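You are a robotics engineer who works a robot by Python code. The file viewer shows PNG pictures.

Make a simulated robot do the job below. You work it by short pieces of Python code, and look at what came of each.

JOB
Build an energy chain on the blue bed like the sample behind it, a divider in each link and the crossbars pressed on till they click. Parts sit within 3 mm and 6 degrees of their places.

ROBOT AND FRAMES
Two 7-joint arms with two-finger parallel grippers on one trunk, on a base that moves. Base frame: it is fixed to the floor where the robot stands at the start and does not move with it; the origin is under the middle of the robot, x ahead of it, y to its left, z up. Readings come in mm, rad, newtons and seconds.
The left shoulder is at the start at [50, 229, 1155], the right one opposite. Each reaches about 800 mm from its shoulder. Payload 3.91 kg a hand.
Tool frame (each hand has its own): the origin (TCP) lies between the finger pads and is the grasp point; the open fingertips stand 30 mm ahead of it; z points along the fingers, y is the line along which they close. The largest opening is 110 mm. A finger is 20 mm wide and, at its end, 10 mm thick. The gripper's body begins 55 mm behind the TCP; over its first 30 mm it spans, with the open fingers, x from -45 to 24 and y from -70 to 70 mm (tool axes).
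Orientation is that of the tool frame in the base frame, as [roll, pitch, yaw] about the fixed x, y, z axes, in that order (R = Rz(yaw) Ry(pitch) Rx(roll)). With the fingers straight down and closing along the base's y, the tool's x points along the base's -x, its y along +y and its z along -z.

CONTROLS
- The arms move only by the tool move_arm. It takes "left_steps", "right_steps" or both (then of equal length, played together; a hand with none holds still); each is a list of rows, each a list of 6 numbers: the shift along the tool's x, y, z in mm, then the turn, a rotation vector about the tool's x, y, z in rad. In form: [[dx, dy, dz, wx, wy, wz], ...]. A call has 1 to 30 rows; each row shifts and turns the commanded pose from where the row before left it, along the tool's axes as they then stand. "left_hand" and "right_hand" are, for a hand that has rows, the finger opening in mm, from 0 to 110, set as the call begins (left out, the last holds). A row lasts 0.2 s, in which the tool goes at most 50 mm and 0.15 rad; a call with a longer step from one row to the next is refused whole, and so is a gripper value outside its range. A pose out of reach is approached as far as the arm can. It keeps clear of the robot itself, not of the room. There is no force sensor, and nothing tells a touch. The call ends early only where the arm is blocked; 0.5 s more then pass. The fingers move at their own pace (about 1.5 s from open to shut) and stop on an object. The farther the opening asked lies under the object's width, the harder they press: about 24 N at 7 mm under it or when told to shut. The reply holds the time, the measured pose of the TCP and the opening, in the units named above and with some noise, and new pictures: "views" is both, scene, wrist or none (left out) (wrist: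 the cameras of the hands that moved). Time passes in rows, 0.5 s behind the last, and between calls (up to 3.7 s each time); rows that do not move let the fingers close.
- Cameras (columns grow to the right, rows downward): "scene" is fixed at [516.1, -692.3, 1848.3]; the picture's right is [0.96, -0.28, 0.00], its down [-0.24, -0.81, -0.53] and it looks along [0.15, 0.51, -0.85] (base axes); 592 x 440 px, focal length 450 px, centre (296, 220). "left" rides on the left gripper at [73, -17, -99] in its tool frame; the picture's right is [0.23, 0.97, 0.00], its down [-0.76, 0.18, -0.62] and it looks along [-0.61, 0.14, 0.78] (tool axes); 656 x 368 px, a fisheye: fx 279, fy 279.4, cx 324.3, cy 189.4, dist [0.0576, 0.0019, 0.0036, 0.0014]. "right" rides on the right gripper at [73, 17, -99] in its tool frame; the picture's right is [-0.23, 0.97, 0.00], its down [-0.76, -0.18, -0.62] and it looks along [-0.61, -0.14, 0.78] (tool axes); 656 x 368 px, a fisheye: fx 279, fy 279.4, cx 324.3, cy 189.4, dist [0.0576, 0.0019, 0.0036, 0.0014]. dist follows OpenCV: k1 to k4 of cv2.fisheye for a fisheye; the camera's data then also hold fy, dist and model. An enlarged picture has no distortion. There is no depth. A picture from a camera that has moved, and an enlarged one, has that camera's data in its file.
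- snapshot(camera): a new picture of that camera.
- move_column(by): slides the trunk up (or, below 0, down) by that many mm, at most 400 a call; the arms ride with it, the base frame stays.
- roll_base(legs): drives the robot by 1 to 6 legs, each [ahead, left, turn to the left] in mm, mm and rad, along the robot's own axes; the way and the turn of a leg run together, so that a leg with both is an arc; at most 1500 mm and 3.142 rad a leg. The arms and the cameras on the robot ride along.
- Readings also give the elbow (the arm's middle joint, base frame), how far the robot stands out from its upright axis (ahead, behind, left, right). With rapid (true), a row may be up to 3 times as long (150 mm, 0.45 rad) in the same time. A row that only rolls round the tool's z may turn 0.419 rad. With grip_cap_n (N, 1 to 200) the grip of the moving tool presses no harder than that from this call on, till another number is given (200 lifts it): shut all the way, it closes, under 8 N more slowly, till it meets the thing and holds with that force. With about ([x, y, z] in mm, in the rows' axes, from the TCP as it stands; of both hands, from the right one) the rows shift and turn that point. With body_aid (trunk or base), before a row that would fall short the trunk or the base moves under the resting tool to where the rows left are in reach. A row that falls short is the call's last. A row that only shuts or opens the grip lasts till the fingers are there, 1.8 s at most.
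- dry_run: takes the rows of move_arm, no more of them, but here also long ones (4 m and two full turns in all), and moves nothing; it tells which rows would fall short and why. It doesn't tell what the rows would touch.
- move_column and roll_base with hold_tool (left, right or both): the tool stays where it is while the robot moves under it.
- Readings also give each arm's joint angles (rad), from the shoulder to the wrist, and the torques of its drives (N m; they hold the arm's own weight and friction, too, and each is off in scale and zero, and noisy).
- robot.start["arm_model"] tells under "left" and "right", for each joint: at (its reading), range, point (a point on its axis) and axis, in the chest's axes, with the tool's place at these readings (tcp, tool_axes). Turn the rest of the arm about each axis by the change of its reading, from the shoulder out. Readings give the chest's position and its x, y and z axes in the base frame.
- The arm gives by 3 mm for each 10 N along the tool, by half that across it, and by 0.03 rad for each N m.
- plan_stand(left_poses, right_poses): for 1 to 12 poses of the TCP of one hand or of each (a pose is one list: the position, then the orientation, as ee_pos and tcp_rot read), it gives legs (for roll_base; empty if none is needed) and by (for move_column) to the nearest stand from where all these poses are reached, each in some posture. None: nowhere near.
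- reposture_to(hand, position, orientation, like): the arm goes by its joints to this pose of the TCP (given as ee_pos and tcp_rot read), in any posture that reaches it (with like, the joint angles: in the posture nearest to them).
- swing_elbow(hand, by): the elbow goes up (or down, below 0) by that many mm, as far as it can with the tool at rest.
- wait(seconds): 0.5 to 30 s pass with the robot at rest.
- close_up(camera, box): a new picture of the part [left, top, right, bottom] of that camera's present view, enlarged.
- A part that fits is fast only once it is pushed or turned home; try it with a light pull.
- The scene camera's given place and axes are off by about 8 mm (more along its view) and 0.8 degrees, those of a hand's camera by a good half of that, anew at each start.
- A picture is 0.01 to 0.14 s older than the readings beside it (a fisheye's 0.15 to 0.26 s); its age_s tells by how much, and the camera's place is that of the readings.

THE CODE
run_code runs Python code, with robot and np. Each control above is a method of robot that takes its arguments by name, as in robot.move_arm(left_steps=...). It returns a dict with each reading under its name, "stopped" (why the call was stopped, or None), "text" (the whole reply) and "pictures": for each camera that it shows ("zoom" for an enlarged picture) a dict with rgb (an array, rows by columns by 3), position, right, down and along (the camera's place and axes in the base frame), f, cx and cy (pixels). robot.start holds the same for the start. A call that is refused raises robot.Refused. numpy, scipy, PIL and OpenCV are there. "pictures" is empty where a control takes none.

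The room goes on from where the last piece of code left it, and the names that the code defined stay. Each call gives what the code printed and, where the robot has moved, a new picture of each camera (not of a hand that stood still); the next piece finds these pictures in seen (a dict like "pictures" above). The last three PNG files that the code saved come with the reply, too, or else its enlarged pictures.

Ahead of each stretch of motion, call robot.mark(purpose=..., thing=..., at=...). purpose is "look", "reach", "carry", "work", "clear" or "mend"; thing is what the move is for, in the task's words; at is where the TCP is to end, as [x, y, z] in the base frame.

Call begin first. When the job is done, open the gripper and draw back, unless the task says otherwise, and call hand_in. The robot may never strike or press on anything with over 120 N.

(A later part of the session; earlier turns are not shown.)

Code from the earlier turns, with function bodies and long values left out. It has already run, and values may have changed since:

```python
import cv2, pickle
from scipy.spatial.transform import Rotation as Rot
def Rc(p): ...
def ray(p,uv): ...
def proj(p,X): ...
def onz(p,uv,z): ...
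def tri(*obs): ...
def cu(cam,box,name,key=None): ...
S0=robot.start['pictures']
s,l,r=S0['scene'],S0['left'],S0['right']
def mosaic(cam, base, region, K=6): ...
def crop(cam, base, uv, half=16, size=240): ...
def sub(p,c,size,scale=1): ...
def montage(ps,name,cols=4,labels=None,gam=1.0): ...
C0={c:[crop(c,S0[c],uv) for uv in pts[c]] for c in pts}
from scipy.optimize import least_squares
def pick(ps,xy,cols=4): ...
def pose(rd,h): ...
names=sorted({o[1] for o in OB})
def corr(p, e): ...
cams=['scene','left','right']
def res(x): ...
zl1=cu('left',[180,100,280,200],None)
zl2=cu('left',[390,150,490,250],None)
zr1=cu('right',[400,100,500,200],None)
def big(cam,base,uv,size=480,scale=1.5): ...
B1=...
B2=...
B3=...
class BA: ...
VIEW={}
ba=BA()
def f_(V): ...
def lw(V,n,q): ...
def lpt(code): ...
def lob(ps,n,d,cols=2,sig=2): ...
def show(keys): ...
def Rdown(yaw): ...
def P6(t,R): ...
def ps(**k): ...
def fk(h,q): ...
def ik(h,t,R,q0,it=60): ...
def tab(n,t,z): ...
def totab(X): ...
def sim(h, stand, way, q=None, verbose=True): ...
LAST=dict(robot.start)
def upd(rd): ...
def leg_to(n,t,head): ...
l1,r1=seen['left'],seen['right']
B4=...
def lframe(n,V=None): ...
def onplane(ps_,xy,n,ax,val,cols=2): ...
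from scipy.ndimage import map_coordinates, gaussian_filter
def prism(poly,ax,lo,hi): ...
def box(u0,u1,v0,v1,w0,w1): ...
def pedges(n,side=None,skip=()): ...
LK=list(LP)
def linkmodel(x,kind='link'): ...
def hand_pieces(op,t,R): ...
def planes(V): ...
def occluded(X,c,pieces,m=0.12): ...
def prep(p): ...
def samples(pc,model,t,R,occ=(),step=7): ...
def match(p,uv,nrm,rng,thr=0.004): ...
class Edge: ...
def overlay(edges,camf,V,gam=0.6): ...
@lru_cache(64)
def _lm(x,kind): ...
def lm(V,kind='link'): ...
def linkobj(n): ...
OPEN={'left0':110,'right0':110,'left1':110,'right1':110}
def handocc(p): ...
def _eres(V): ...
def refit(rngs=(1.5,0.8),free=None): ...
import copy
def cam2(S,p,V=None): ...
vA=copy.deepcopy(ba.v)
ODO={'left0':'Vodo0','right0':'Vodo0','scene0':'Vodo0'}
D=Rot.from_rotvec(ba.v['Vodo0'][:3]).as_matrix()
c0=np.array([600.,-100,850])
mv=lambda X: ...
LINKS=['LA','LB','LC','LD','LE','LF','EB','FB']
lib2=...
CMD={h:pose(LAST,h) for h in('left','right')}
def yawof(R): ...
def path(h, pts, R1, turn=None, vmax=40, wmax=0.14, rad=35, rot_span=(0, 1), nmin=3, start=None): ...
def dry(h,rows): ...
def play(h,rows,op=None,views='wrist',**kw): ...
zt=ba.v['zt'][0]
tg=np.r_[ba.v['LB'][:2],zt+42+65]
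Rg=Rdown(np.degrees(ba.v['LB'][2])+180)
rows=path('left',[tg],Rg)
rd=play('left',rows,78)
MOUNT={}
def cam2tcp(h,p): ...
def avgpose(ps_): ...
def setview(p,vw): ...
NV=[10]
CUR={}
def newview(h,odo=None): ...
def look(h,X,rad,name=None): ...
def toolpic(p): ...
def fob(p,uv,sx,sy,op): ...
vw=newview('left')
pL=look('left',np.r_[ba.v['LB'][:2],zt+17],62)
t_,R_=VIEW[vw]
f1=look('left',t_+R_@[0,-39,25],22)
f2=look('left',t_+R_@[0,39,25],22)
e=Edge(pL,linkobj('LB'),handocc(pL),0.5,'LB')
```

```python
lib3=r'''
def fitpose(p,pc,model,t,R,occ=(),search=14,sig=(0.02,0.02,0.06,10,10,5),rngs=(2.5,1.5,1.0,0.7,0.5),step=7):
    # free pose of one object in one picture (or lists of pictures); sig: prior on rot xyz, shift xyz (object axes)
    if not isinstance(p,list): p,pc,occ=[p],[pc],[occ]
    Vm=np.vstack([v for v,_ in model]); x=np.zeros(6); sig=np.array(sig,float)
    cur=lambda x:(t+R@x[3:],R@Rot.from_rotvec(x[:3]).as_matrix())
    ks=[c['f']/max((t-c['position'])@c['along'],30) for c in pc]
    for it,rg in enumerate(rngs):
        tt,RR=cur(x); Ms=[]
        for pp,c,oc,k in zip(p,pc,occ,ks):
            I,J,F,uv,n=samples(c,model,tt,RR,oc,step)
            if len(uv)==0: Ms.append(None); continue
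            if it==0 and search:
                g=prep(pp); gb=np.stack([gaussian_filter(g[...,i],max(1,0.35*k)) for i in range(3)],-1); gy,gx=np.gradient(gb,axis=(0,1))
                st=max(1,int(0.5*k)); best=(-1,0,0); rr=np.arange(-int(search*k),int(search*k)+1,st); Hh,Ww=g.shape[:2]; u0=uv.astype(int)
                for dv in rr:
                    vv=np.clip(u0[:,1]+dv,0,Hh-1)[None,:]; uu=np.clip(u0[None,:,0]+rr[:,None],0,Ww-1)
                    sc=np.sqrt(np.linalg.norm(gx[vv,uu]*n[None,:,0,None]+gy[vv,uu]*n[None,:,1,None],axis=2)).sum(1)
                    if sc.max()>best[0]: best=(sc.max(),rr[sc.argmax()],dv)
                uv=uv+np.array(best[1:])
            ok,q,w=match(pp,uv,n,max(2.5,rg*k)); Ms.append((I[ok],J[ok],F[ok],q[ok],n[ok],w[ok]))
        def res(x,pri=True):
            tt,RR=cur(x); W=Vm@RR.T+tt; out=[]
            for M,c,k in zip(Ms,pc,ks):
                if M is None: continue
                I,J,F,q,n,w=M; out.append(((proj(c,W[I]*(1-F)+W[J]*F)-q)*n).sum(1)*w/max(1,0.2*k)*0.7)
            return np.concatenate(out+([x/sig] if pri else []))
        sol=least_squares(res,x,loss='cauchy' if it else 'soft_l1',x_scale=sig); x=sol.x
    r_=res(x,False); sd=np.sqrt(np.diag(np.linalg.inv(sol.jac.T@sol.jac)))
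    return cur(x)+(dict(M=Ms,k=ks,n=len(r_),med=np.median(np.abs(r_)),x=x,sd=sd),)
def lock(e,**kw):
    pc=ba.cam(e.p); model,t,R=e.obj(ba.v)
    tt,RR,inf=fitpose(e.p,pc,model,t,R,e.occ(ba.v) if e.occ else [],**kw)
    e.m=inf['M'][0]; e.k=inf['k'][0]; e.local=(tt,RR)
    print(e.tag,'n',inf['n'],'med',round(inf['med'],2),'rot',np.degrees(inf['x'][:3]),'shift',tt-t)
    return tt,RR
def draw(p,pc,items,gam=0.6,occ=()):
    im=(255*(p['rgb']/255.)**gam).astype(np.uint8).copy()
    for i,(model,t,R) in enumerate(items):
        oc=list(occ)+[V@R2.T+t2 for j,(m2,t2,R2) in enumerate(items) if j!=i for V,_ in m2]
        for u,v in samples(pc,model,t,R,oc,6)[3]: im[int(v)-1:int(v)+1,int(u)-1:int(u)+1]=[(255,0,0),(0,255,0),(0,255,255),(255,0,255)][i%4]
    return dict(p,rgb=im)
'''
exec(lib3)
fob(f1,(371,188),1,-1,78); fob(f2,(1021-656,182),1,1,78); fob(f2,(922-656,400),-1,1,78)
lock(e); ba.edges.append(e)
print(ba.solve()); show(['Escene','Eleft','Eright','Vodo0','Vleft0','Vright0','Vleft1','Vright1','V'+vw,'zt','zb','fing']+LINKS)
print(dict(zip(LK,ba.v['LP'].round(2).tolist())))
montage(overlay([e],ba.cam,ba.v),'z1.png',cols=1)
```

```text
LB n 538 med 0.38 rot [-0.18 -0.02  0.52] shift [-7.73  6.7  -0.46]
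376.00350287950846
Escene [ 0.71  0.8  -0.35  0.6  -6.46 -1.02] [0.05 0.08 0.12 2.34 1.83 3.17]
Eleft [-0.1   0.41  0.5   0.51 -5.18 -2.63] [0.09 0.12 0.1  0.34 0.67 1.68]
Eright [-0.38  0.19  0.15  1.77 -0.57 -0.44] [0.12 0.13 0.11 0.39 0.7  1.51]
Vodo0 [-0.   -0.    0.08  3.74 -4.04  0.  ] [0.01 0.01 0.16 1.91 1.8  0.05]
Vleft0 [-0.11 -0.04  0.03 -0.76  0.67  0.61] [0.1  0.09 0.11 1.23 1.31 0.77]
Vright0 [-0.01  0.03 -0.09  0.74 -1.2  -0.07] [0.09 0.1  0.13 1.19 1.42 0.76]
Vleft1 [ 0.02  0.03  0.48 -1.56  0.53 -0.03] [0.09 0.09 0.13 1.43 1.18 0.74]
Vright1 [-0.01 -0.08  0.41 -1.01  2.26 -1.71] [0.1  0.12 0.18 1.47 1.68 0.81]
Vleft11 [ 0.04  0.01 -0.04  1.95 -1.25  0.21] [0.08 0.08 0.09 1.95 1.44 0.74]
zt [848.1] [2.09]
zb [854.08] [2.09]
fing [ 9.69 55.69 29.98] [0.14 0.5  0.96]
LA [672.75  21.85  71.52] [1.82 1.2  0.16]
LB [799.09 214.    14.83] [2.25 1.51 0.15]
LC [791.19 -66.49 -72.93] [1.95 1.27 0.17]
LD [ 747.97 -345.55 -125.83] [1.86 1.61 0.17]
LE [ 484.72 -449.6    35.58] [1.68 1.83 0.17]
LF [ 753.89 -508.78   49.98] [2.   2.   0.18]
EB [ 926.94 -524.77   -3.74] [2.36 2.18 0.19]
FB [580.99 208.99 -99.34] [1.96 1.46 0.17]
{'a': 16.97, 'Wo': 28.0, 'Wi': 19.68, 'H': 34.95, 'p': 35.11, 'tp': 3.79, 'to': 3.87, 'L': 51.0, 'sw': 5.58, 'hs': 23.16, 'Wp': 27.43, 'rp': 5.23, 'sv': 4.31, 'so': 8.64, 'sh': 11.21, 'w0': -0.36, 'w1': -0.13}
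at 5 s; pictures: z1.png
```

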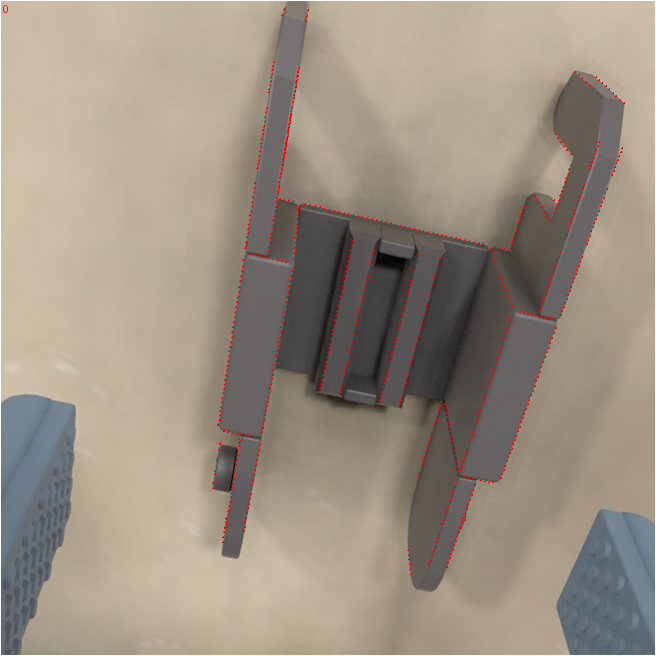

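```python
ba.v['Vodo0']*=0; ba.pri['Vodo0']=(np.zeros(6),np.array([1e-4,1e-4,0.002,1.5,1.5,0.05]))
ODO.update({'left1':'Vodo1','right1':'Vodo1'}); ba.add('Vodo1',[0,0,0.006,-5,5,0],[2e-3,2e-3,0.01,8,8,1],mean=np.zeros(6))
rd=upd(robot.wait(seconds=0.5)); print(rd['text'])
vw2=newview('left')
pL2=look('left',np.r_[ba.v['LB'][:2],zt+17],62)
e2=Edge(pL2,linkobj('LB'),handocc(pL2),0.5,'LB'); lock(e2); ba.edges.append(e2)
for ee in (e,e2):
    t_,R_=VIEW[ee.p['view']]; pc=corr(ee.p,ba.v['Eleft']); m_,tt,RR=ee.obj(ba.v)
    tt,RR,inf=fitpose(ee.p,pc,m_,tt,RR,ee.occ(ba.v)); print('in tool',R_.T@(tt-t_),Rot.from_matrix(R_.T@RR).as_euler('xyz',degrees=True))
print(ba.solve()); show(['Escene','Eleft','Eright','Vodo0','Vodo1','Vleft0','Vright0','Vleft1','Vright1','V'+vw,'V'+vw2,'zt','zb','fing']+LINKS)
print(dict(zip(LK,ba.v['LP'].round(2).tolist())))
```

```text
time: 5.2
left_ee_pos: [804.4, 209.8, 953.1]
left_tcp_rot: [-3.139, 0.005, -2.894]
left_opening: 78.0
left_joint angles: [1.566, 0.962, -1.602, 1.196, 1.58, -1.531, 0.653]
left_joint torques: [12.86, -0.09, 6.54, 0.61, 0.01, -0.05, 0.04]
left_elbow: [521.5, 309.7, 1152.6]
right_ee_pos: [508.7, -394.7, 1146.2]
right_tcp_rot: [3.141, -0.001, 2.974]
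right_opening: 110.0
right_joint angles: [1.768, 0.939, -1.157, 2.046, -1.176, 2.011, -1.922]
right_joint torques: [8.51, -1.75, 5.14, -1.17, -0.13, -0.07, 0.05]
right_elbow: [358.9, -619.1, 1200.6]
trunk travel left (down, up): [-375.0, 128.0]
robot x, y, heading: [199.3, -115.5, -0.165]
stands out: [588.0, 295.0, 531.0, 537.0]
chest position: [199.6, -115.5, 1154.7]
chest axes: [[0.9857, -0.1684, 0.0], [0.1684, 0.9857, 0.0], [0.0, 0.0, 1.0]]
left12 reading-cmd [-0.95  0.59 -1.49] cam-cmd [-1.28 -0.72 -1.22]
LB n 541 med 0.3 rot [ 0.05  0.47 -0.27] shift [-3.79  0.54  1.24]
in tool [  5.87   7.77 104.91] [-179.95   -0.22  179.33]
in tool [  7.81   7.69 103.84] [-179.81   -0.74  179.66]
395.4146409227842
Escene [ 0.69  0.87 -0.23 -0.59 -5.93  0.13] [0.05 0.08 0.1  2.1  1.67 2.89]
Eleft [-0.18  0.3   0.56  0.77 -5.43 -1.82] [0.09 0.1  0.09 0.3  0.66 1.6 ]
Eright [-0.39  0.07  0.26  2.08 -0.67  0.23] [0.12 0.12 0.1  0.37 0.7  1.45]
Vodo0 [-0.    0.   -0.01  0.32 -0.69  0.  ] [0.01 0.01 0.1  1.29 1.26 0.05]
Vodo1 [ 0.04 -0.01  0.33 -6.09  4.9  -0.35] [0.09 0.09 0.14 1.85 2.05 0.86]
Vleft0 [-0.1  -0.    0.   -0.36  0.16  0.58] [0.09 0.09 0.09 1.02 1.01 0.79]
Vright0 [ 0.01  0.03 -0.06  0.62 -1.12 -0.01] [0.09 0.1  0.11 1.06 1.27 0.78]
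Vleft1 [ 0.01  0.08  0.03  0.93 -1.13  0.29] [0.1  0.11 0.1  1.39 1.56 0.91]
Vright1 [-0.   -0.08  0.02 -1.21  1.44 -1.1 ] [0.1  0.12 0.1  1.45 1.63 1.03]
Vleft11 [ 0.05  0.05 -0.18 -0.79 -0.25  0.7 ] [0.08 0.09 0.12 0.89 0.68 0.73]
Vleft12 [ 0.03 -0.15  0.12  0.67  0.46 -0.8 ] [0.08 0.15 0.12 0.89 0.69 0.73]
zt [848.23] [1.93]
zb [854.14] [1.93]
fing [ 9.67 55.41 29.9 ] [0.14 0.47 0.96]
LA [669.81  23.9   71.29] [1.16 0.86 0.14]
LB [796.72 215.2   14.57] [1.24 0.79 0.14]
LC [787.72 -64.77 -73.16] [1.34 0.94 0.14]
LD [ 743.46 -343.21 -126.06] [1.66 1.54 0.14]
LE [ 480.18 -446.04   35.35] [1.77 1.96 0.14]
LF [ 748.72 -506.21   49.75] [1.95 1.95 0.16]
EB [ 921.45 -522.87   -3.97] [2.18 2.   0.17]
FB [578.94 211.15 -99.56] [1.12 0.91 0.14]
{'a': 16.94, 'Wo': 27.95, 'Wi': 19.65, 'H': 34.91, 'p': 35.06, 'tp': 3.79, 'to': 3.87, 'L': 50.92, 'sw': 5.57, 'hs': 23.13, 'Wp': 27.39, 'rp': 5.21, 'sv': 4.32, 'so': 8.61, 'sh': 11.21, 'w0': -0.35, 'w1': -0.12}
at 5 s; pictures: scene, 099_zoom.png
```

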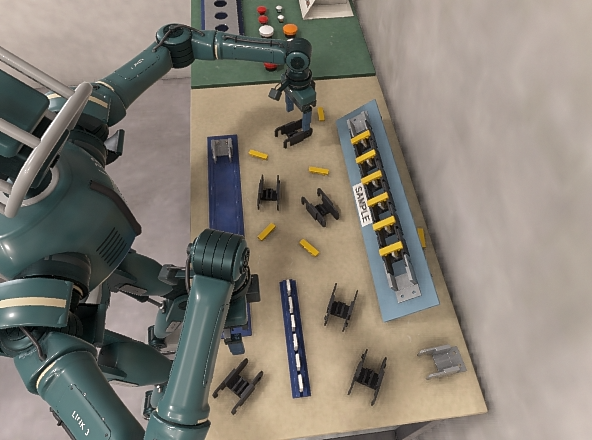

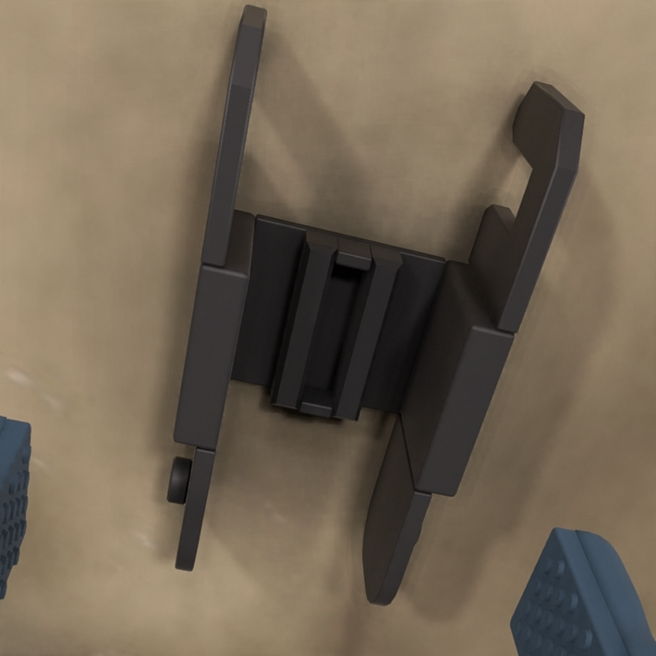

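```python
ba.pri['V'+vw]=(np.zeros(6),np.array([0.01]*3+[5]*3))
ba.solve(); show(['Eleft','V'+vw2,'zt','zb','LB','FB'])
Z2=np.zeros((2,6))
def actual(vw):
    t,R=VIEW[vw]; e=ba.v['V'+vw]; return t+e[3:],Rot.from_rotvec(e[:3]).as_matrix()@R
def tocmd(h,vw,t,R):
    ta,Ra=actual(vw); tc,Rcm=CMD[h]
    return t+(tc-ta),R@Ra.T@Rcm
zt=ba.v['zt'][0]
tg,Rg=tocmd('left',vw2,np.r_[ba.v['LB'][:2],zt+42],Rdown(np.degrees(ba.v['LB'][2])+180))
rows=path('left',[tg+[0,0,32],tg],Rg,vmax=22,rot_span=(0,0.6)); print(len(rows),tg)
rd=play('left',rows,None,views=None)
rd=play('left',np.zeros((1,6)),45,views=None)
rd=play('left',Z2[:1],None)
```

```text
Eleft [-0.2   0.27  0.52  0.89 -5.47 -1.88] [0.1  0.11 0.09 0.31 0.68 1.6 ]
Vleft12 [ 0.04 -0.09  0.03  0.07  0.13 -0.28] [0.08 0.12 0.08 0.84 0.84 0.73]
zt [849.13] [1.93]
zb [855.] [1.93]
LB [795.95 214.8   14.48] [1.22 0.93 0.13]
FB [578.51 211.01 -99.62] [1.1  1.   0.14]
3 [797.   214.74 892.76]
left t 6.4 cmd [797.   214.74 892.76] meas-cmd [-3.3  -1.74 -2.76] rot(deg) [ 0.14 -0.22 -0.09] open 78.0 q [1.443, 0.972, -1.625, 1.208, 1.56, -1.398, 0.658] elbow [515.9, 311.4, 1132.4]
left t 7.2 cmd [797.   214.74 892.76] meas-cmd [-3.3  -1.64 -2.46] rot(deg) [ 0.14 -0.22 -0.09] open 54.7 q [1.443, 0.974, -1.625, 1.208, 1.56, -1.398, 0.658] elbow [515.9, 311.4, 1132.4]
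left t 7.5 cmd [797.   214.74 892.76] meas-cmd [-3.3  -1.64 -2.46] rot(deg) [ 0.14 -0.22 -0.09] open 54.7 q [1.443, 0.972, -1.625, 1.208, 1.56, -1.398, 0.658] elbow [515.9, 311.4, 1132.4]
at 8 s; pictures: scene, left
```

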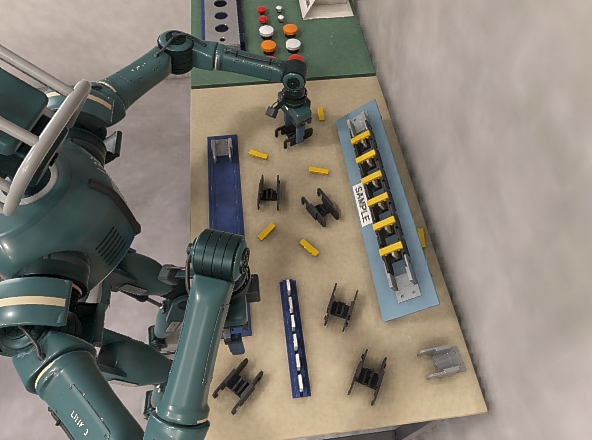

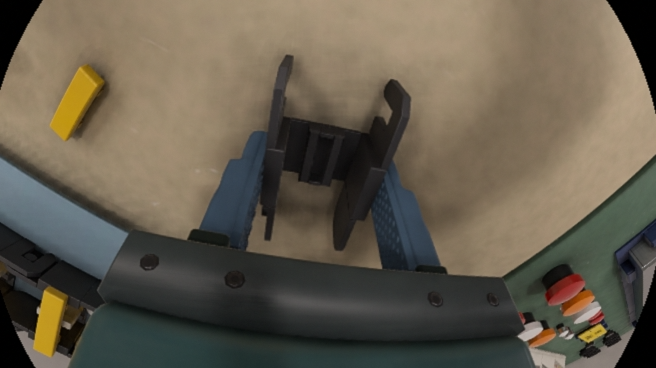

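```python
def inhand(h,model,t0,R0,rad=62,name='z1.png',search=6,sig=(0.03,0.03,0.03,5,3,5)):
    vw=CUR[h]['view']; t,R=VIEW[vw]
    p=look(h,t+R@(t0+R0@[0,0,15]),rad); q=toolpic(p); pc=corr(q,ba.v['E'+h]); occ=hand_pieces(OPEN[vw],np.zeros(3),np.eye(3))
    tt,RR,inf=fitpose(q,pc,model,t0,R0,occ,search=search,sig=sig)
    print('in hand',tt,'rot',np.degrees(Rot.from_matrix(RR@R0.T).as_rotvec()),'n',inf['n'],'med',round(inf['med'],2),'sd',np.r_[np.degrees(inf['sd'][:3]),inf['sd'][3:]])
    if name: montage([draw(q,pc,[(model,tt,RR)],occ=occ)],name,cols=1)
    return tt,RR,p
RL=np.diag([-1.,1,-1])  # link axes in the tool frame (camera on the slot side)
vw=newview('left')
tH,RH,p=inhand('left',lm(ba.v),np.array([0,0,42.]),RL)
```

```text
left13 reading-cmd [-3.3  -1.64 -2.46] cam-cmd [-3.37 -1.6  -1.21]
in hand [-2.05  0.1  41.73] rot [ 0.14  0.2  -0.03] n 508 med 0.25 sd [0.08 0.13 0.04 0.05 0.04 0.09]
at 8 s; pictures: z1.png
```

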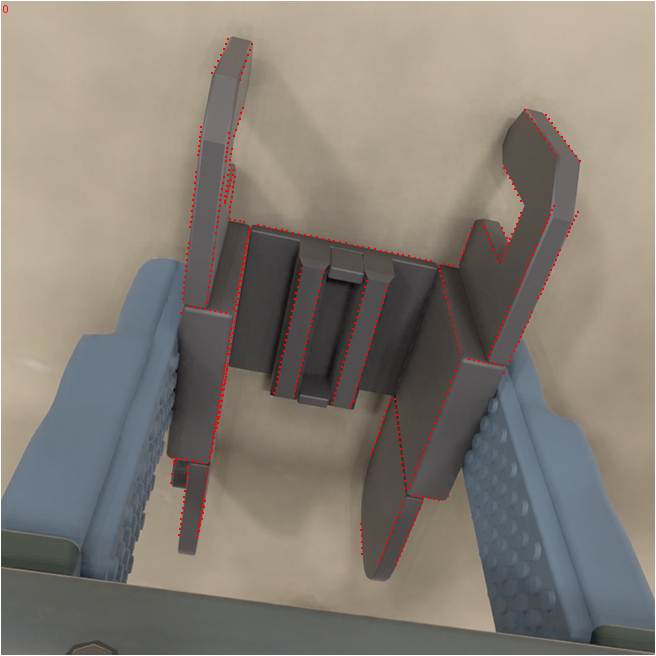

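```python
def place_pose(k):
    t,R=lframe('FB'); return t+R@[70*k,0,0],R
def tcp_for(tL,RLw,tH,RH):
    R=RLw@RH.T; return tL-R@tH,R
tL,RLw=place_pose(1)
tg,Rg=tcp_for(tL+[0,0,47],RLw,tH,RH)
c=CMD['left'][0]
rows=path('left',[c+[0,0,68],tg+[0,0,14],tg],Rg,turn=-114,rot_span=(0.14,0.95)); print(len(rows),dry('left',rows))
robot.mark(purpose='carry',thing='first link',at=[float(v) for v in tg-[0,0,47]])
rd=play('left',np.vstack([rows,Z2]))
```

```text
20 every row is in reach
left t 12.0 cmd [566.98 144.2  943.73] meas-cmd [-1.48 -0.7  -2.13] rot(deg) [-0.09  0.   -0.13] open 54.7 q [1.501, 1.445, -1.59, 2.316, 1.504, -1.506, -0.698] elbow [396.2, 391.6, 1152.6]
at 12 s; pictures: scene, left
```

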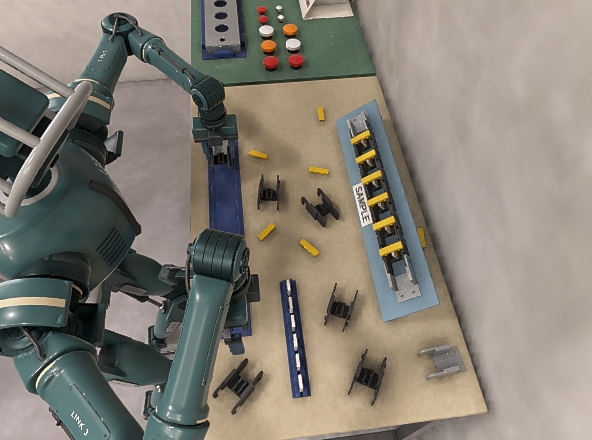

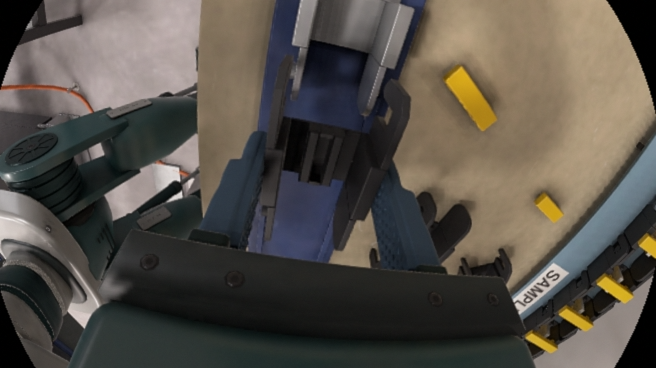

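```python
def pieces(model,t,R): return [V@R.T+t for V,_ in model]
def totool(vw,t,R):
    ta,Ra=actual(vw); return Ra.T@(t-ta),Ra.T@R
def fittool(h,pics,model,t,R,occ,**kw):
    qs=[toolpic(p) for p in pics]; pcs=[corr(q,ba.v['E'+h]) for q in qs]
    tt,RR,inf=fitpose(qs,pcs,model,t,R,[occ]*len(qs),**kw)
    return tt,RR,inf,qs,pcs
def rel(tA,RA,tB,RB):
    # B in A's frame
    return RA.T@(tB-tA),np.degrees(Rot.from_matrix(RA.T@RB).as_rotvec())
vw=newview('left')
tH,RH,p=inhand('left',lm(ba.v),tH,RH,search=0,name=None)
tF,RF=lframe('FB'); pF=look('left',tF+RF@[22,0,20],48)
occ=hand_pieces(OPEN[vw],np.zeros(3),np.eye(3))+pieces(lm(ba.v),tH,RH)
t0_,R0_=totool(vw,tF,RF)
tP,RP,inf,qs,pcs=fittool('left',[pF],lm(ba.v,'FB'),t0_,R0_,occ,search=8,sig=(0.006,0.006,0.02,5,5,3))
print('prev shift',tP-t0_,np.degrees(inf['x'][:3]),inf['n'],inf['med'],inf['sd'][3:]); print('held in prev frame',rel(tP,RP,tH,RH))
montage([draw(qs[0],pcs[0],[(lm(ba.v,'FB'),tP,RP),(lm(ba.v),tH,RH)]),dict(qs[0])],'z1.png',cols=2)
```

```text
left14 reading-cmd [-1.48 -0.7  -2.13] cam-cmd [-1.22  0.28 -1.62]
in hand [-2.12  0.09 41.68] rot [ 0.09 -0.38  0.02] n 509 med 0.21 sd [0.08 0.13 0.04 0.06 0.04 0.09]
prev shift [-0.25 -0.05 -0.02] [-0.04  0.4  -0.09] 457 0.4964640077472449 [0.04 0.04 0.14]
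held in prev frame (array([69.95, -1.19, 45.64]), array([-0.06, -0.8 , -0.04]))
at 12 s; pictures: z1.png
```

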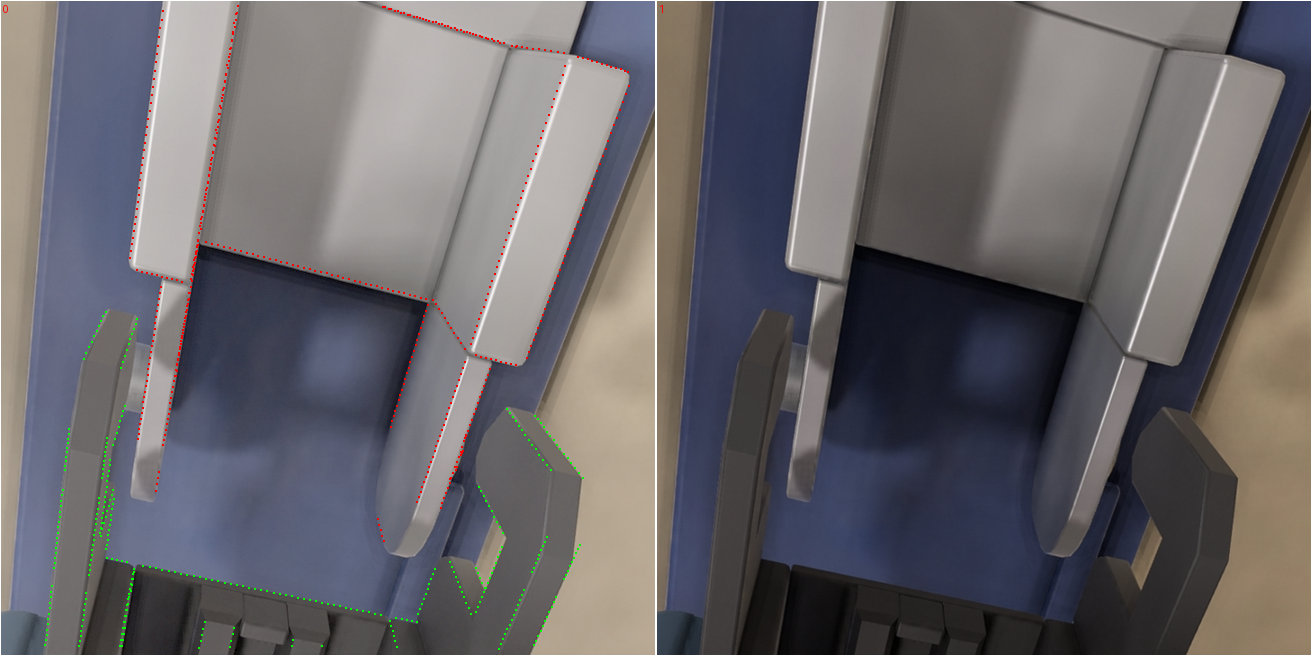

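```python
def move_rel(h,tP,RP,tH,RH,goal,fixrot=(1,1,1),via=None,**kw):
    # bring the held part (tH,RH in tool) to 'goal' in the frame (tP,RP) (in tool); returns rows
    rv=Rot.from_matrix(RP.T@RH).as_rotvec(); Rgoal=RP@Rot.from_rotvec(rv*(1-np.array(fixrot,float))).as_matrix()
    Rn=Rgoal@RH.T; tc,Rcm=CMD[h]
    f=lambda g:tc+Rcm@(tP+RP@np.array(g,float)-Rn@tH)
    return path(h,[f(g) for g in (via or [])]+[f(goal)],Rcm@Rn,**kw)
def measure_link(h,prevkind,tPw,RPw,heldkind='link',search=4,name='z1.png',held_search=0):
    global tH,RH
    vw=newview(h)
    tH,RH,p=inhand(h,lm(ba.v,heldkind),tH,RH,search=held_search,name=None)
    pF=look(h,tPw+RPw@[25,0,20],48)
    occ=hand_pieces(OPEN[vw],np.zeros(3),np.eye(3))+pieces(lm(ba.v,heldkind),tH,RH)
    t0_,R0_=totool(vw,tPw,RPw)
    tP,RP,inf,qs,pcs=fittool(h,[pF],lm(ba.v,prevkind),t0_,R0_,occ,search=search,sig=(0.004,0.004,0.03,5,5,3))
    print('prev shift',tP-t0_,np.degrees(inf['x'][:3]),inf['n'],round(inf['med'],2)); print('HELD in prev frame',rel(tP,RP,tH,RH))
    if name: montage([draw(qs[0],pcs[0],[(lm(ba.v,prevkind),tP,RP),(lm(ba.v,heldkind),tH,RH)]),dict(qs[0],rgb=(255*(pF['rgb']/255.)**0.6).astype(np.uint8))],name,cols=2)
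    return tP,RP,pF
eF=Edge(pF,linkobj('FB'),(lambda V,o=[V_@actual(vw)[1].T+actual(vw)[0] for V_ in occ]:o),0.5,'FB'); lock(eF,search=3); ba.edges.append(eF)
rows=move_rel('left',tP,RP,tH,RH,[70,0,38],fixrot=(0,0.5,1),nmin=2)
print(rows)
rd=play('left',np.vstack([rows,Z2]))
tP,RP,pF=measure_link('left','FB',tF,RF)
```

```text
FB n 458 med 0.49 rot [-0.05  0.43 -0.08] shift [-0.1  -0.23  0.03]
[[-0.13  0.58  3.81 -0.    0.   -0.  ]
 [-0.14  0.58  3.81  0.    0.   -0.  ]]
left t 12.9 cmd [568.09 143.72 936.11] meas-cmd [-0.99 -1.62 -0.41] rot(deg) [-0.07 -0.23 -0.06] open 54.7 q [1.485, 1.433, -1.599, 2.311, 1.48, -1.496, -0.688] elbow [401.0, 392.8, 1150.6]
left15 reading-cmd [-0.99 -1.62 -0.41] cam-cmd [-0.94  0.04 -1.69]
in hand [-2.14  0.09 41.71] rot [ 0.02 -0.02  0.  ] n 509 med 0.23 sd [0.08 0.13 0.04 0.06 0.04 0.09]
prev shift [-0.76 -0.62  1.21] [-0.59 -0.54 -0.14] 422 0.36
HELD in prev frame (array([70.61,  0.85, 38.91]), array([0.65, 0.56, 0.11]))
at 13 s; pictures: scene, left, z1.png
```

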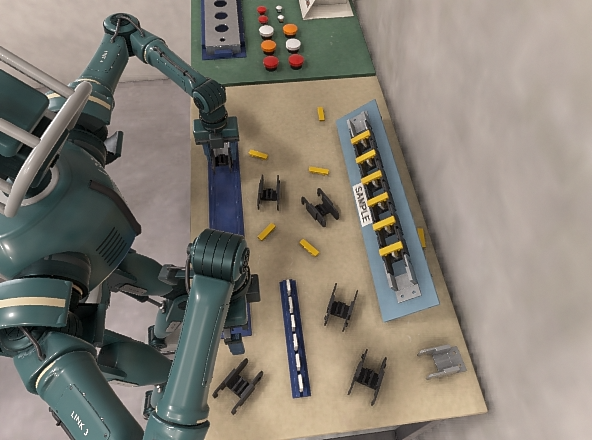

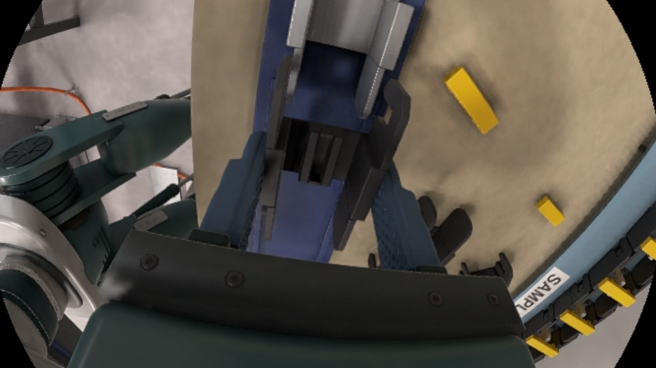

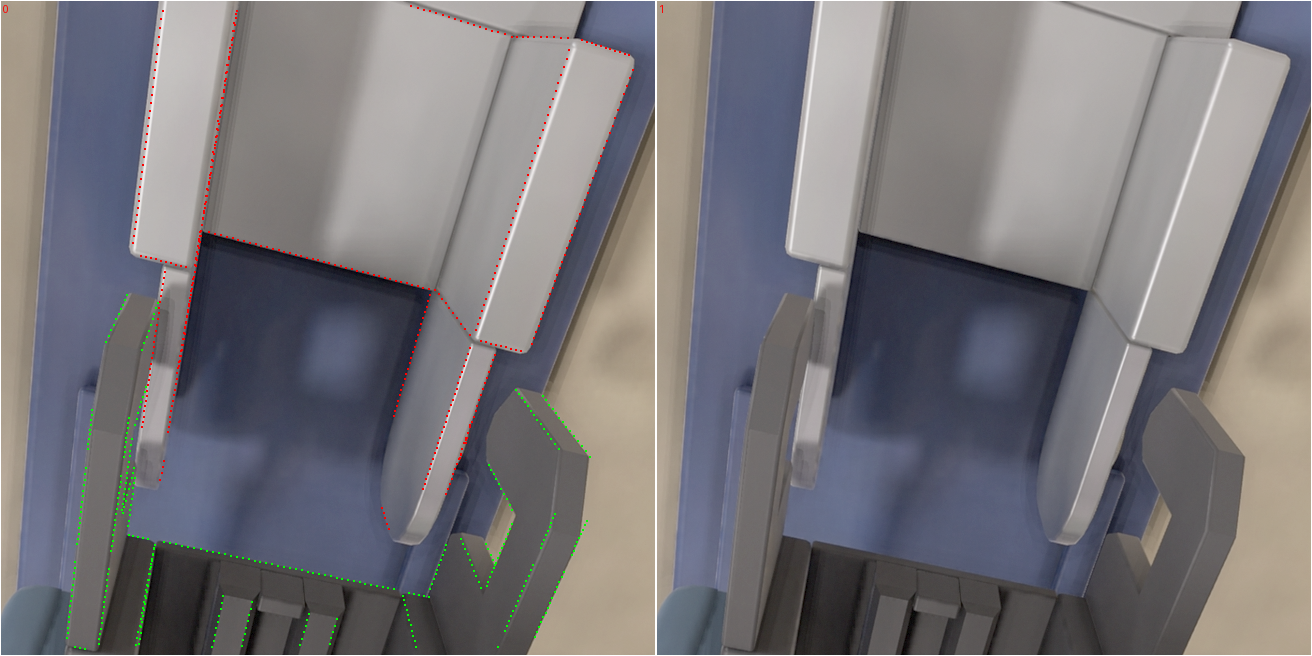

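```python
def measure_link(h,prevkind,tPw,RPw,heldkind='link',search=3,name='z1.png',free=False):
    global tH,RH
    vw=newview(h)
    tH,RH,p=inhand(h,lm(ba.v,heldkind),tH,RH,search=0,name=None,sig=(0.001,0.02 if free else 0.0015,0.002,3,1,3))
    pF=look(h,tPw+RPw@[25,0,20],48)
    occ=hand_pieces(OPEN[vw],np.zeros(3),np.eye(3))+pieces(lm(ba.v,heldkind),tH,RH)
    t0_,R0_=totool(vw,tPw,RPw)
    tP,RP,inf,qs,pcs=fittool(h,[pF],lm(ba.v,prevkind),t0_,R0_,occ,search=search,sig=(0.0006,0.0006,0.03,5,5,3))
    print('prev shift',tP-t0_,np.degrees(inf['x'][:3]),inf['n'],round(inf['med'],2)); print('HELD in prev frame',rel(tP,RP,tH,RH),'slot at',RP.T@(tH+RH@[-35,0,0]-tP))
    if name: montage([draw(qs[0],pcs[0],[(lm(ba.v,prevkind),tP,RP),(lm(ba.v,heldkind),tH,RH)]),dict(qs[0],rgb=(255*(pF['rgb']/255.)**0.6).astype(np.uint8))],name,cols=2)
    return tP,RP,pF
tP,RP,pF=measure_link('left','FB',tF,RF,name=None)
u_,v_,w_=rel(tP,RP,tH,RH)[0]
rows=move_rel('left',tP,RP,tH,RH,[70,0,32],fixrot=(0,0,0),via=[[70,0,w_-1.5]],nmin=3,rad=1)
print(rows)
rd=play('left',np.vstack([rows,Z2]))
tP,RP,pF=measure_link('left','FB',tF,RF)
```

```text
left16 reading-cmd [-0.99 -1.62 -0.41] cam-cmd [-0.94  0.04 -1.69]
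in hand [-2.14  0.09 41.71] rot [-0. -0. -0.] n 508 med 0.23 sd [0.05 0.07 0.04 0.05 0.03 0.08]
prev shift [-0.69 -0.69  0.17] [ 0.02 -0.32 -0.1 ] 389 0.3
HELD in prev frame (array([70.52,  1.29, 38.13]), array([0.04, 0.34, 0.07])) slot at [35.52  1.25 38.34]
[[ 0.45 -1.16  1.77  0.    0.    0.  ]
 [ 0.04 -0.15  2.18  0.    0.    0.  ]
 [-0.02 -0.01  2.19  0.    0.    0.  ]]
left t 14.0 cmd [566.89 144.41 929.97] meas-cmd [-1.99  0.59 -0.07] rot(deg) [-0.03 -0.36 -0.06] open 54.7 q [1.471, 1.442, -1.607, 2.316, 1.461, -1.478, -0.693] elbow [396.5, 392.7, 1147.8]
left17 reading-cmd [-1.99  0.59 -0.07] cam-cmd [-1.04  0.54  0.  ]
in hand [-2.12  0.09 41.69] rot [-0.    0.01  0.02] n 508 med 0.23 sd [0.05 0.07 0.04 0.05 0.03 0.08]
prev shift [ 0.37 -0.75  0.04] [-0.   -0.32 -0.06] 446 0.36
HELD in prev frame (array([69.83, -0.68, 32.89]), array([ 0.22,  0.35, -0.12])) slot at [34.83 -0.6  33.11]
at 14 s; pictures: scene, left, z1.png
```

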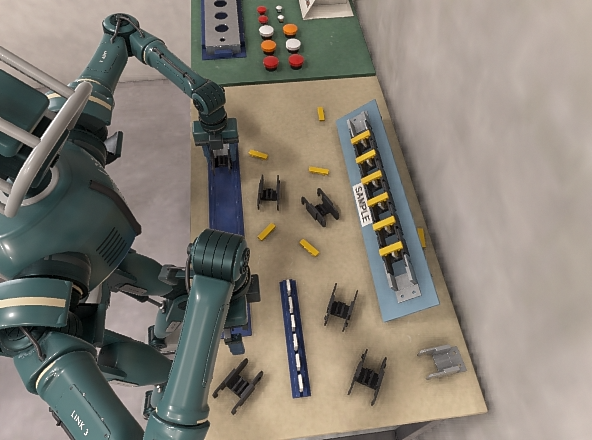

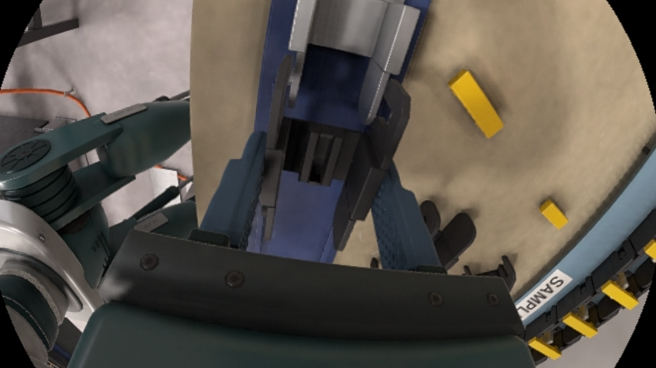

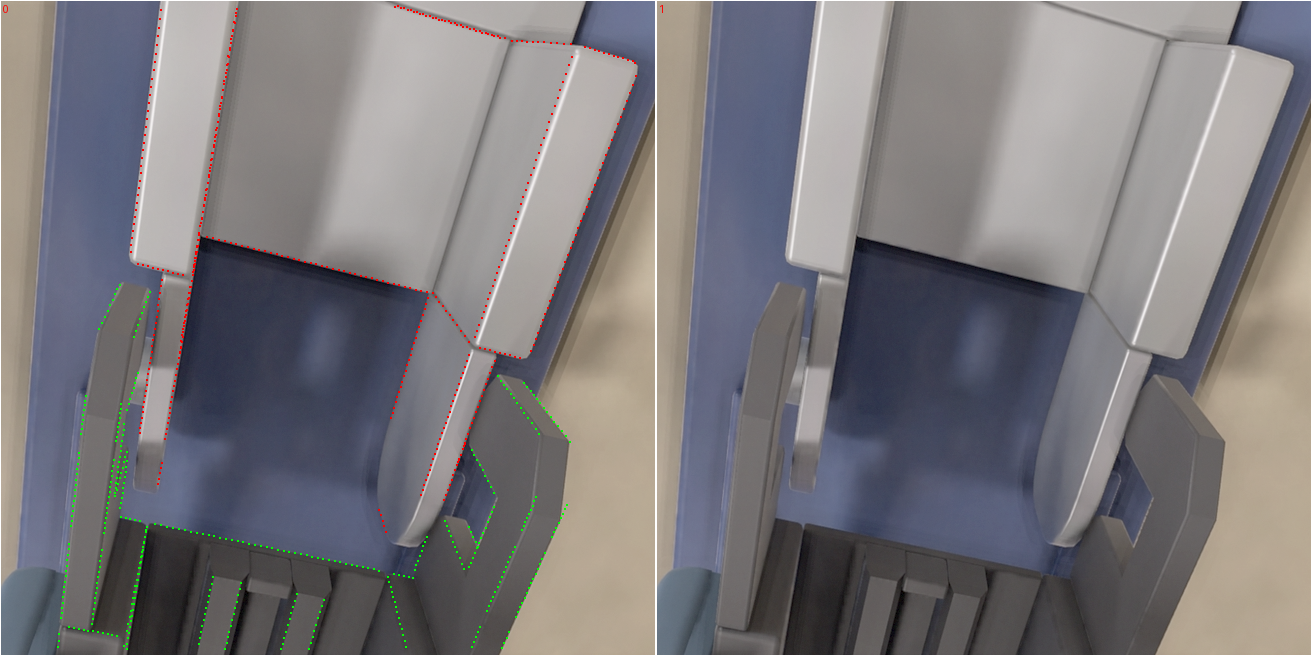

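```python
rows=move_rel('left',tP,RP,tH,RH,[70,-0.25,-0.8],fixrot=(0,0,0),vmax=9)
print(len(rows))
rd=play('left',np.vstack([rows,Z2])); print(rd['left_joint torques'])
tP,RP,pF=measure_link('left','FB',tF,RF,free=True)
```

```text
5
left t 15.5 cmd [567.06 144.01 896.28] meas-cmd [-0.16 -0.41  0.62] rot(deg) [ 0.06 -0.14  0.05] open 54.7 q [1.395, 1.417, -1.651, 2.288, 1.377, -1.398, -0.681] elbow [401.0, 391.9, 1140.3]
[4.63, 1.19, 4.42, 1.67, 0.26, 0.03, 0.08]
left18 reading-cmd [-0.16 -0.41  0.62] cam-cmd [-1.86  0.02  0.54]
in hand [-2.08  0.09 41.6 ] rot [-0.1  -0.02 -0.21] n 456 med 0.34 sd [0.09 0.15 0.04 0.08 0.04 0.11]
prev shift [-0.03 -0.19  0.34] [-0.37 -0.28 -0.06] 416 0.26
HELD in prev frame (array([70.2 , -0.58,  0.24]), array([0.39, 0.34, 0.27])) slot at [35.2  -0.75  0.44]
at 16 s; pictures: scene, left, z1.png
```

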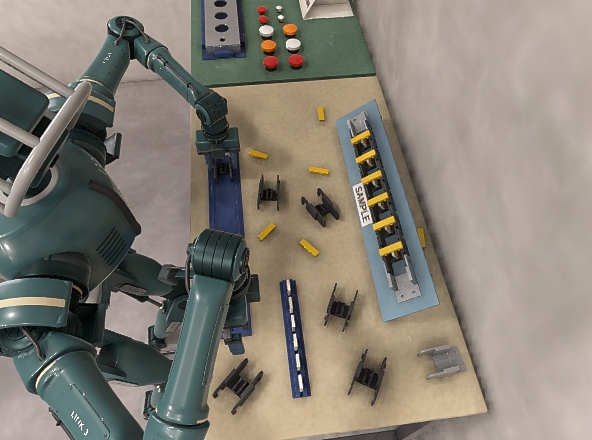

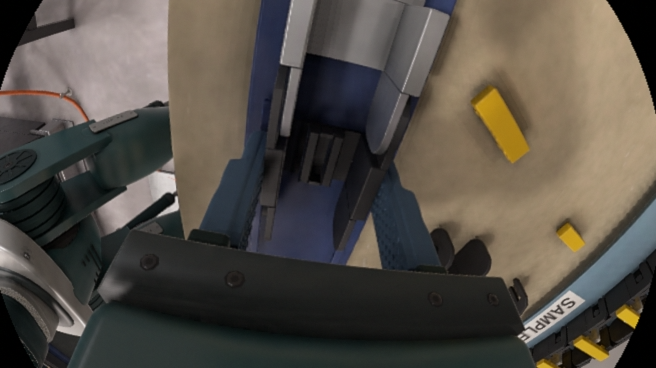

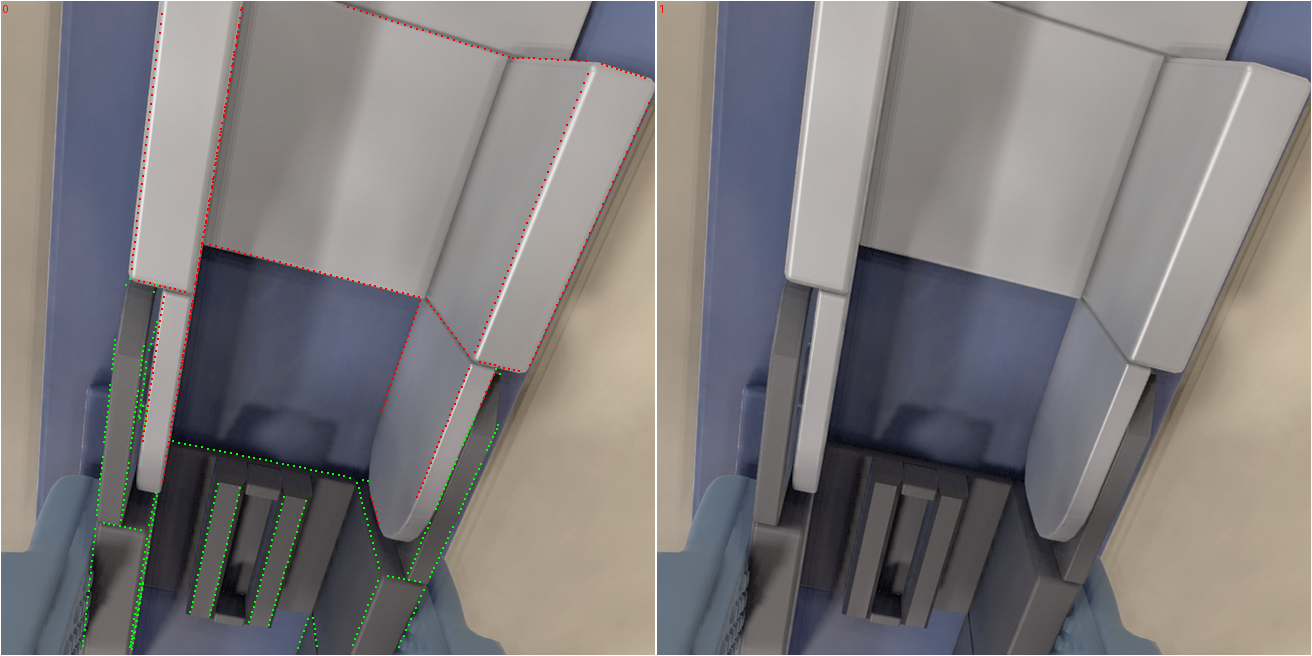

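```python
def worldof(vw,t,R):
    ta,Ra=actual(vw); return ta+Ra@t,Ra@R
PL={}
def record(k,tPw,RPw):
    d,a=rel(tP,RP,tH,RH); PL[k]=(tPw+RPw@[d[0],d[1],0],RPw@Rot.from_euler('z',a[2],degrees=True).as_matrix()); print('link',k,'in FB frame',rel(tF,RF,*PL[k]))
record(1,tF,RF)
def hover_link(h,n,turn,up=62,extra=None):
    zt=ba.v['zt'][0]
    tg=np.r_[ba.v[n][:2],zt+42+55]+[1,0,1]; Rg=Rdown(np.degrees(ba.v[n][2])+180); c=CMD[h][0]
    return path(h,[c+[0,0,up]]+(extra or [])+[tg],Rg,turn=turn,rot_span=(0.15,1)),tg
rows,tg=hover_link('left','LC',26); print(len(rows),dry('left',rows))
robot.mark(purpose='clear',thing='first link',at=[float(v) for v in CMD['left'][0]+[0,0,60]])
rd=play('left',np.zeros((1,6)),78,views=None)
robot.mark(purpose='reach',thing='second link',at=[float(v) for v in tg-[0,0,55]])
rd=play('left',np.vstack([rows,Z2]))
def measure_free(h,n,search=6,name='z1.png'):
    vw=newview(h); t,R=lframe(n); p=look(h,t+[0,0,17],62)
    e=Edge(p,linkobj(n),handocc(p),0.5,n); tt,RR=lock(e,search=search,sig=(0.001,0.001,0.05,8,8,4)); ba.edges.append(e)
    if name: montage([draw(p,ba.cam(p),[(e.obj(ba.v)[0],tt,RR)],occ=e.occ(ba.v))],name,cols=1)
    print('in tool',totool(vw,tt,RR)[0])
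    return vw,tt,RR
vw,tt,RR=measure_free('left','LC')
```

```text
link 1 in FB frame (array([70.2 , -0.58,  0.  ]), array([0.  , 0.  , 0.27]))
11 every row is in reach
left t 16.3 cmd [567.06 144.01 896.28] meas-cmd [-2.86 -1.91 -1.48] rot(deg) [-0.03 -0.01  0.05] open 77.9 q [1.389, 1.414, -1.655, 2.29, 1.372, -1.395, -0.675] elbow [404.6, 390.9, 1144.5]
left t 19.0 cmd [787.68 -64.7  947.13] meas-cmd [-1.78 -0.4   1.47] rot(deg) [-0.21 -0.1   0.07] open 77.9 q [1.545, 0.438, -1.585, 1.208, 1.559, -1.534, -0.337] elbow [592.1, 165.4, 1146.8]
left19 reading-cmd [-1.78 -0.4   1.47] cam-cmd [-2.83 -0.16  1.61]
LC n 568 med 0.32 rot [ 0.06 -0.01 -0.08] shift [0.27 0.45 1.02]
in tool [ 0.61  1.74 98.52]
at 19 s; pictures: scene, left, z1.png
```

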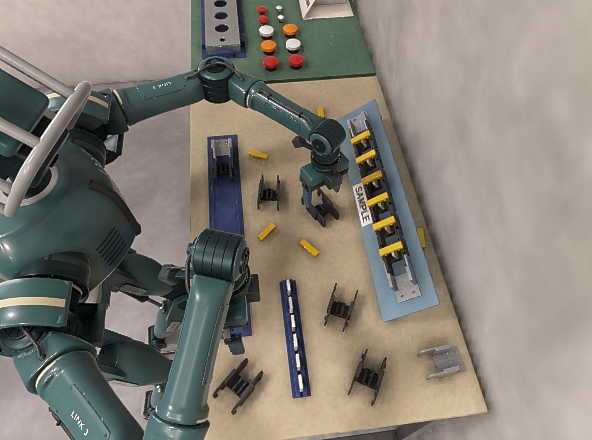

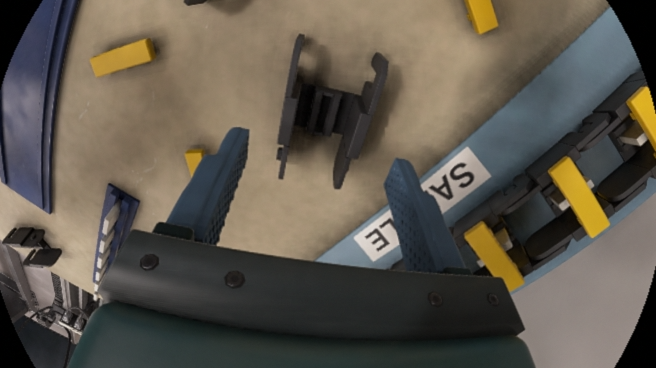

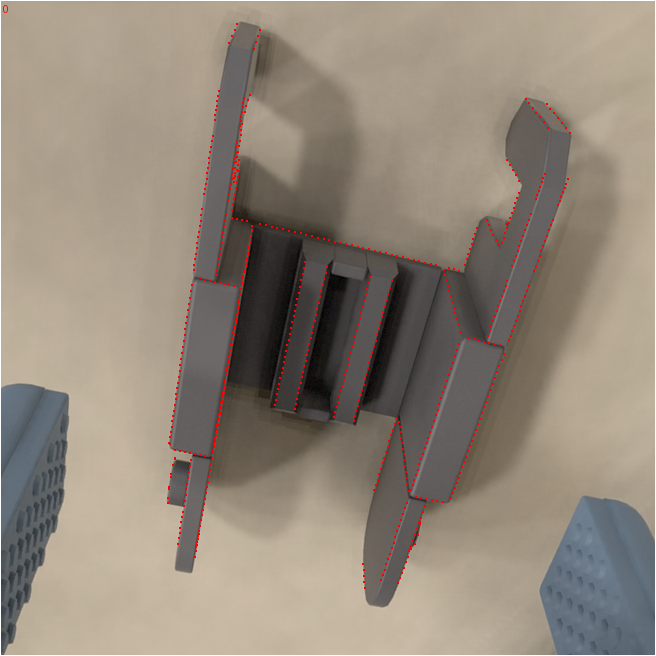

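```python
def shot(h,bx): return setview(cu(h,bx,None),CUR[h]['view'])
SM=[shot('left',[510,130,640,260]),shot('left',[440,190,560,310]),shot('left',[80,17,165,100]),shot('left',[440,0,520,70])]
montage([dict(p,rgb=cv2.resize(p['rgb'],(656,656))) for p in SM],'z2.png',cols=2,gam=0.7)
def grasp_link(h,vw,tt,RR):
    tg,Rg=tocmd(h,vw,tt+[0,0,42],Rdown(yawof(RR)+180))
    rows=path(h,[tg+[0,0,30],tg],Rg,vmax=18,rot_span=(0,0.6))
    play(h,rows,None,views=None)
    play(h,np.zeros((1,6)),45,views=None)
    vw=newview(h)
    return inhand(h,lm(ba.v),np.array([0,0,42.]),RL,sig=(0.002,0.006,0.003,5,1,5))
tH,RH,p=grasp_link('left',vw,tt,RR)
```

```text
left t 20.2 cmd [789.25 -63.97 890.6 ] meas-cmd [-2.85  0.37  0.6 ] rot(deg) [-0.42 -0.15  0.2 ] open 77.9 q [1.477, 0.426, -1.649, 1.175, 1.536, -1.426, -0.353] elbow [590.6, 164.0, 1124.1]
left t 20.9 cmd [789.25 -63.97 890.6 ] meas-cmd [-2.95  0.27  0.6 ] rot(deg) [ 0.07 -0.18  0.25] open 54.9 q [1.478, 0.422, -1.653, 1.175, 1.532, -1.429, -0.349] elbow [590.4, 162.0, 1125.7]
left20 reading-cmd [-2.95  0.27  0.6 ] cam-cmd [-3.61 -0.18  0.28]
in hand [-1.    0.12 42.01] rot [ 0.22 -0.08  0.03] n 511 med 0.28 sd [0.08 0.13 0.04 0.06 0.04 0.09]
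at 21 s; pictures: scene, left, z2.png, z1.png
```

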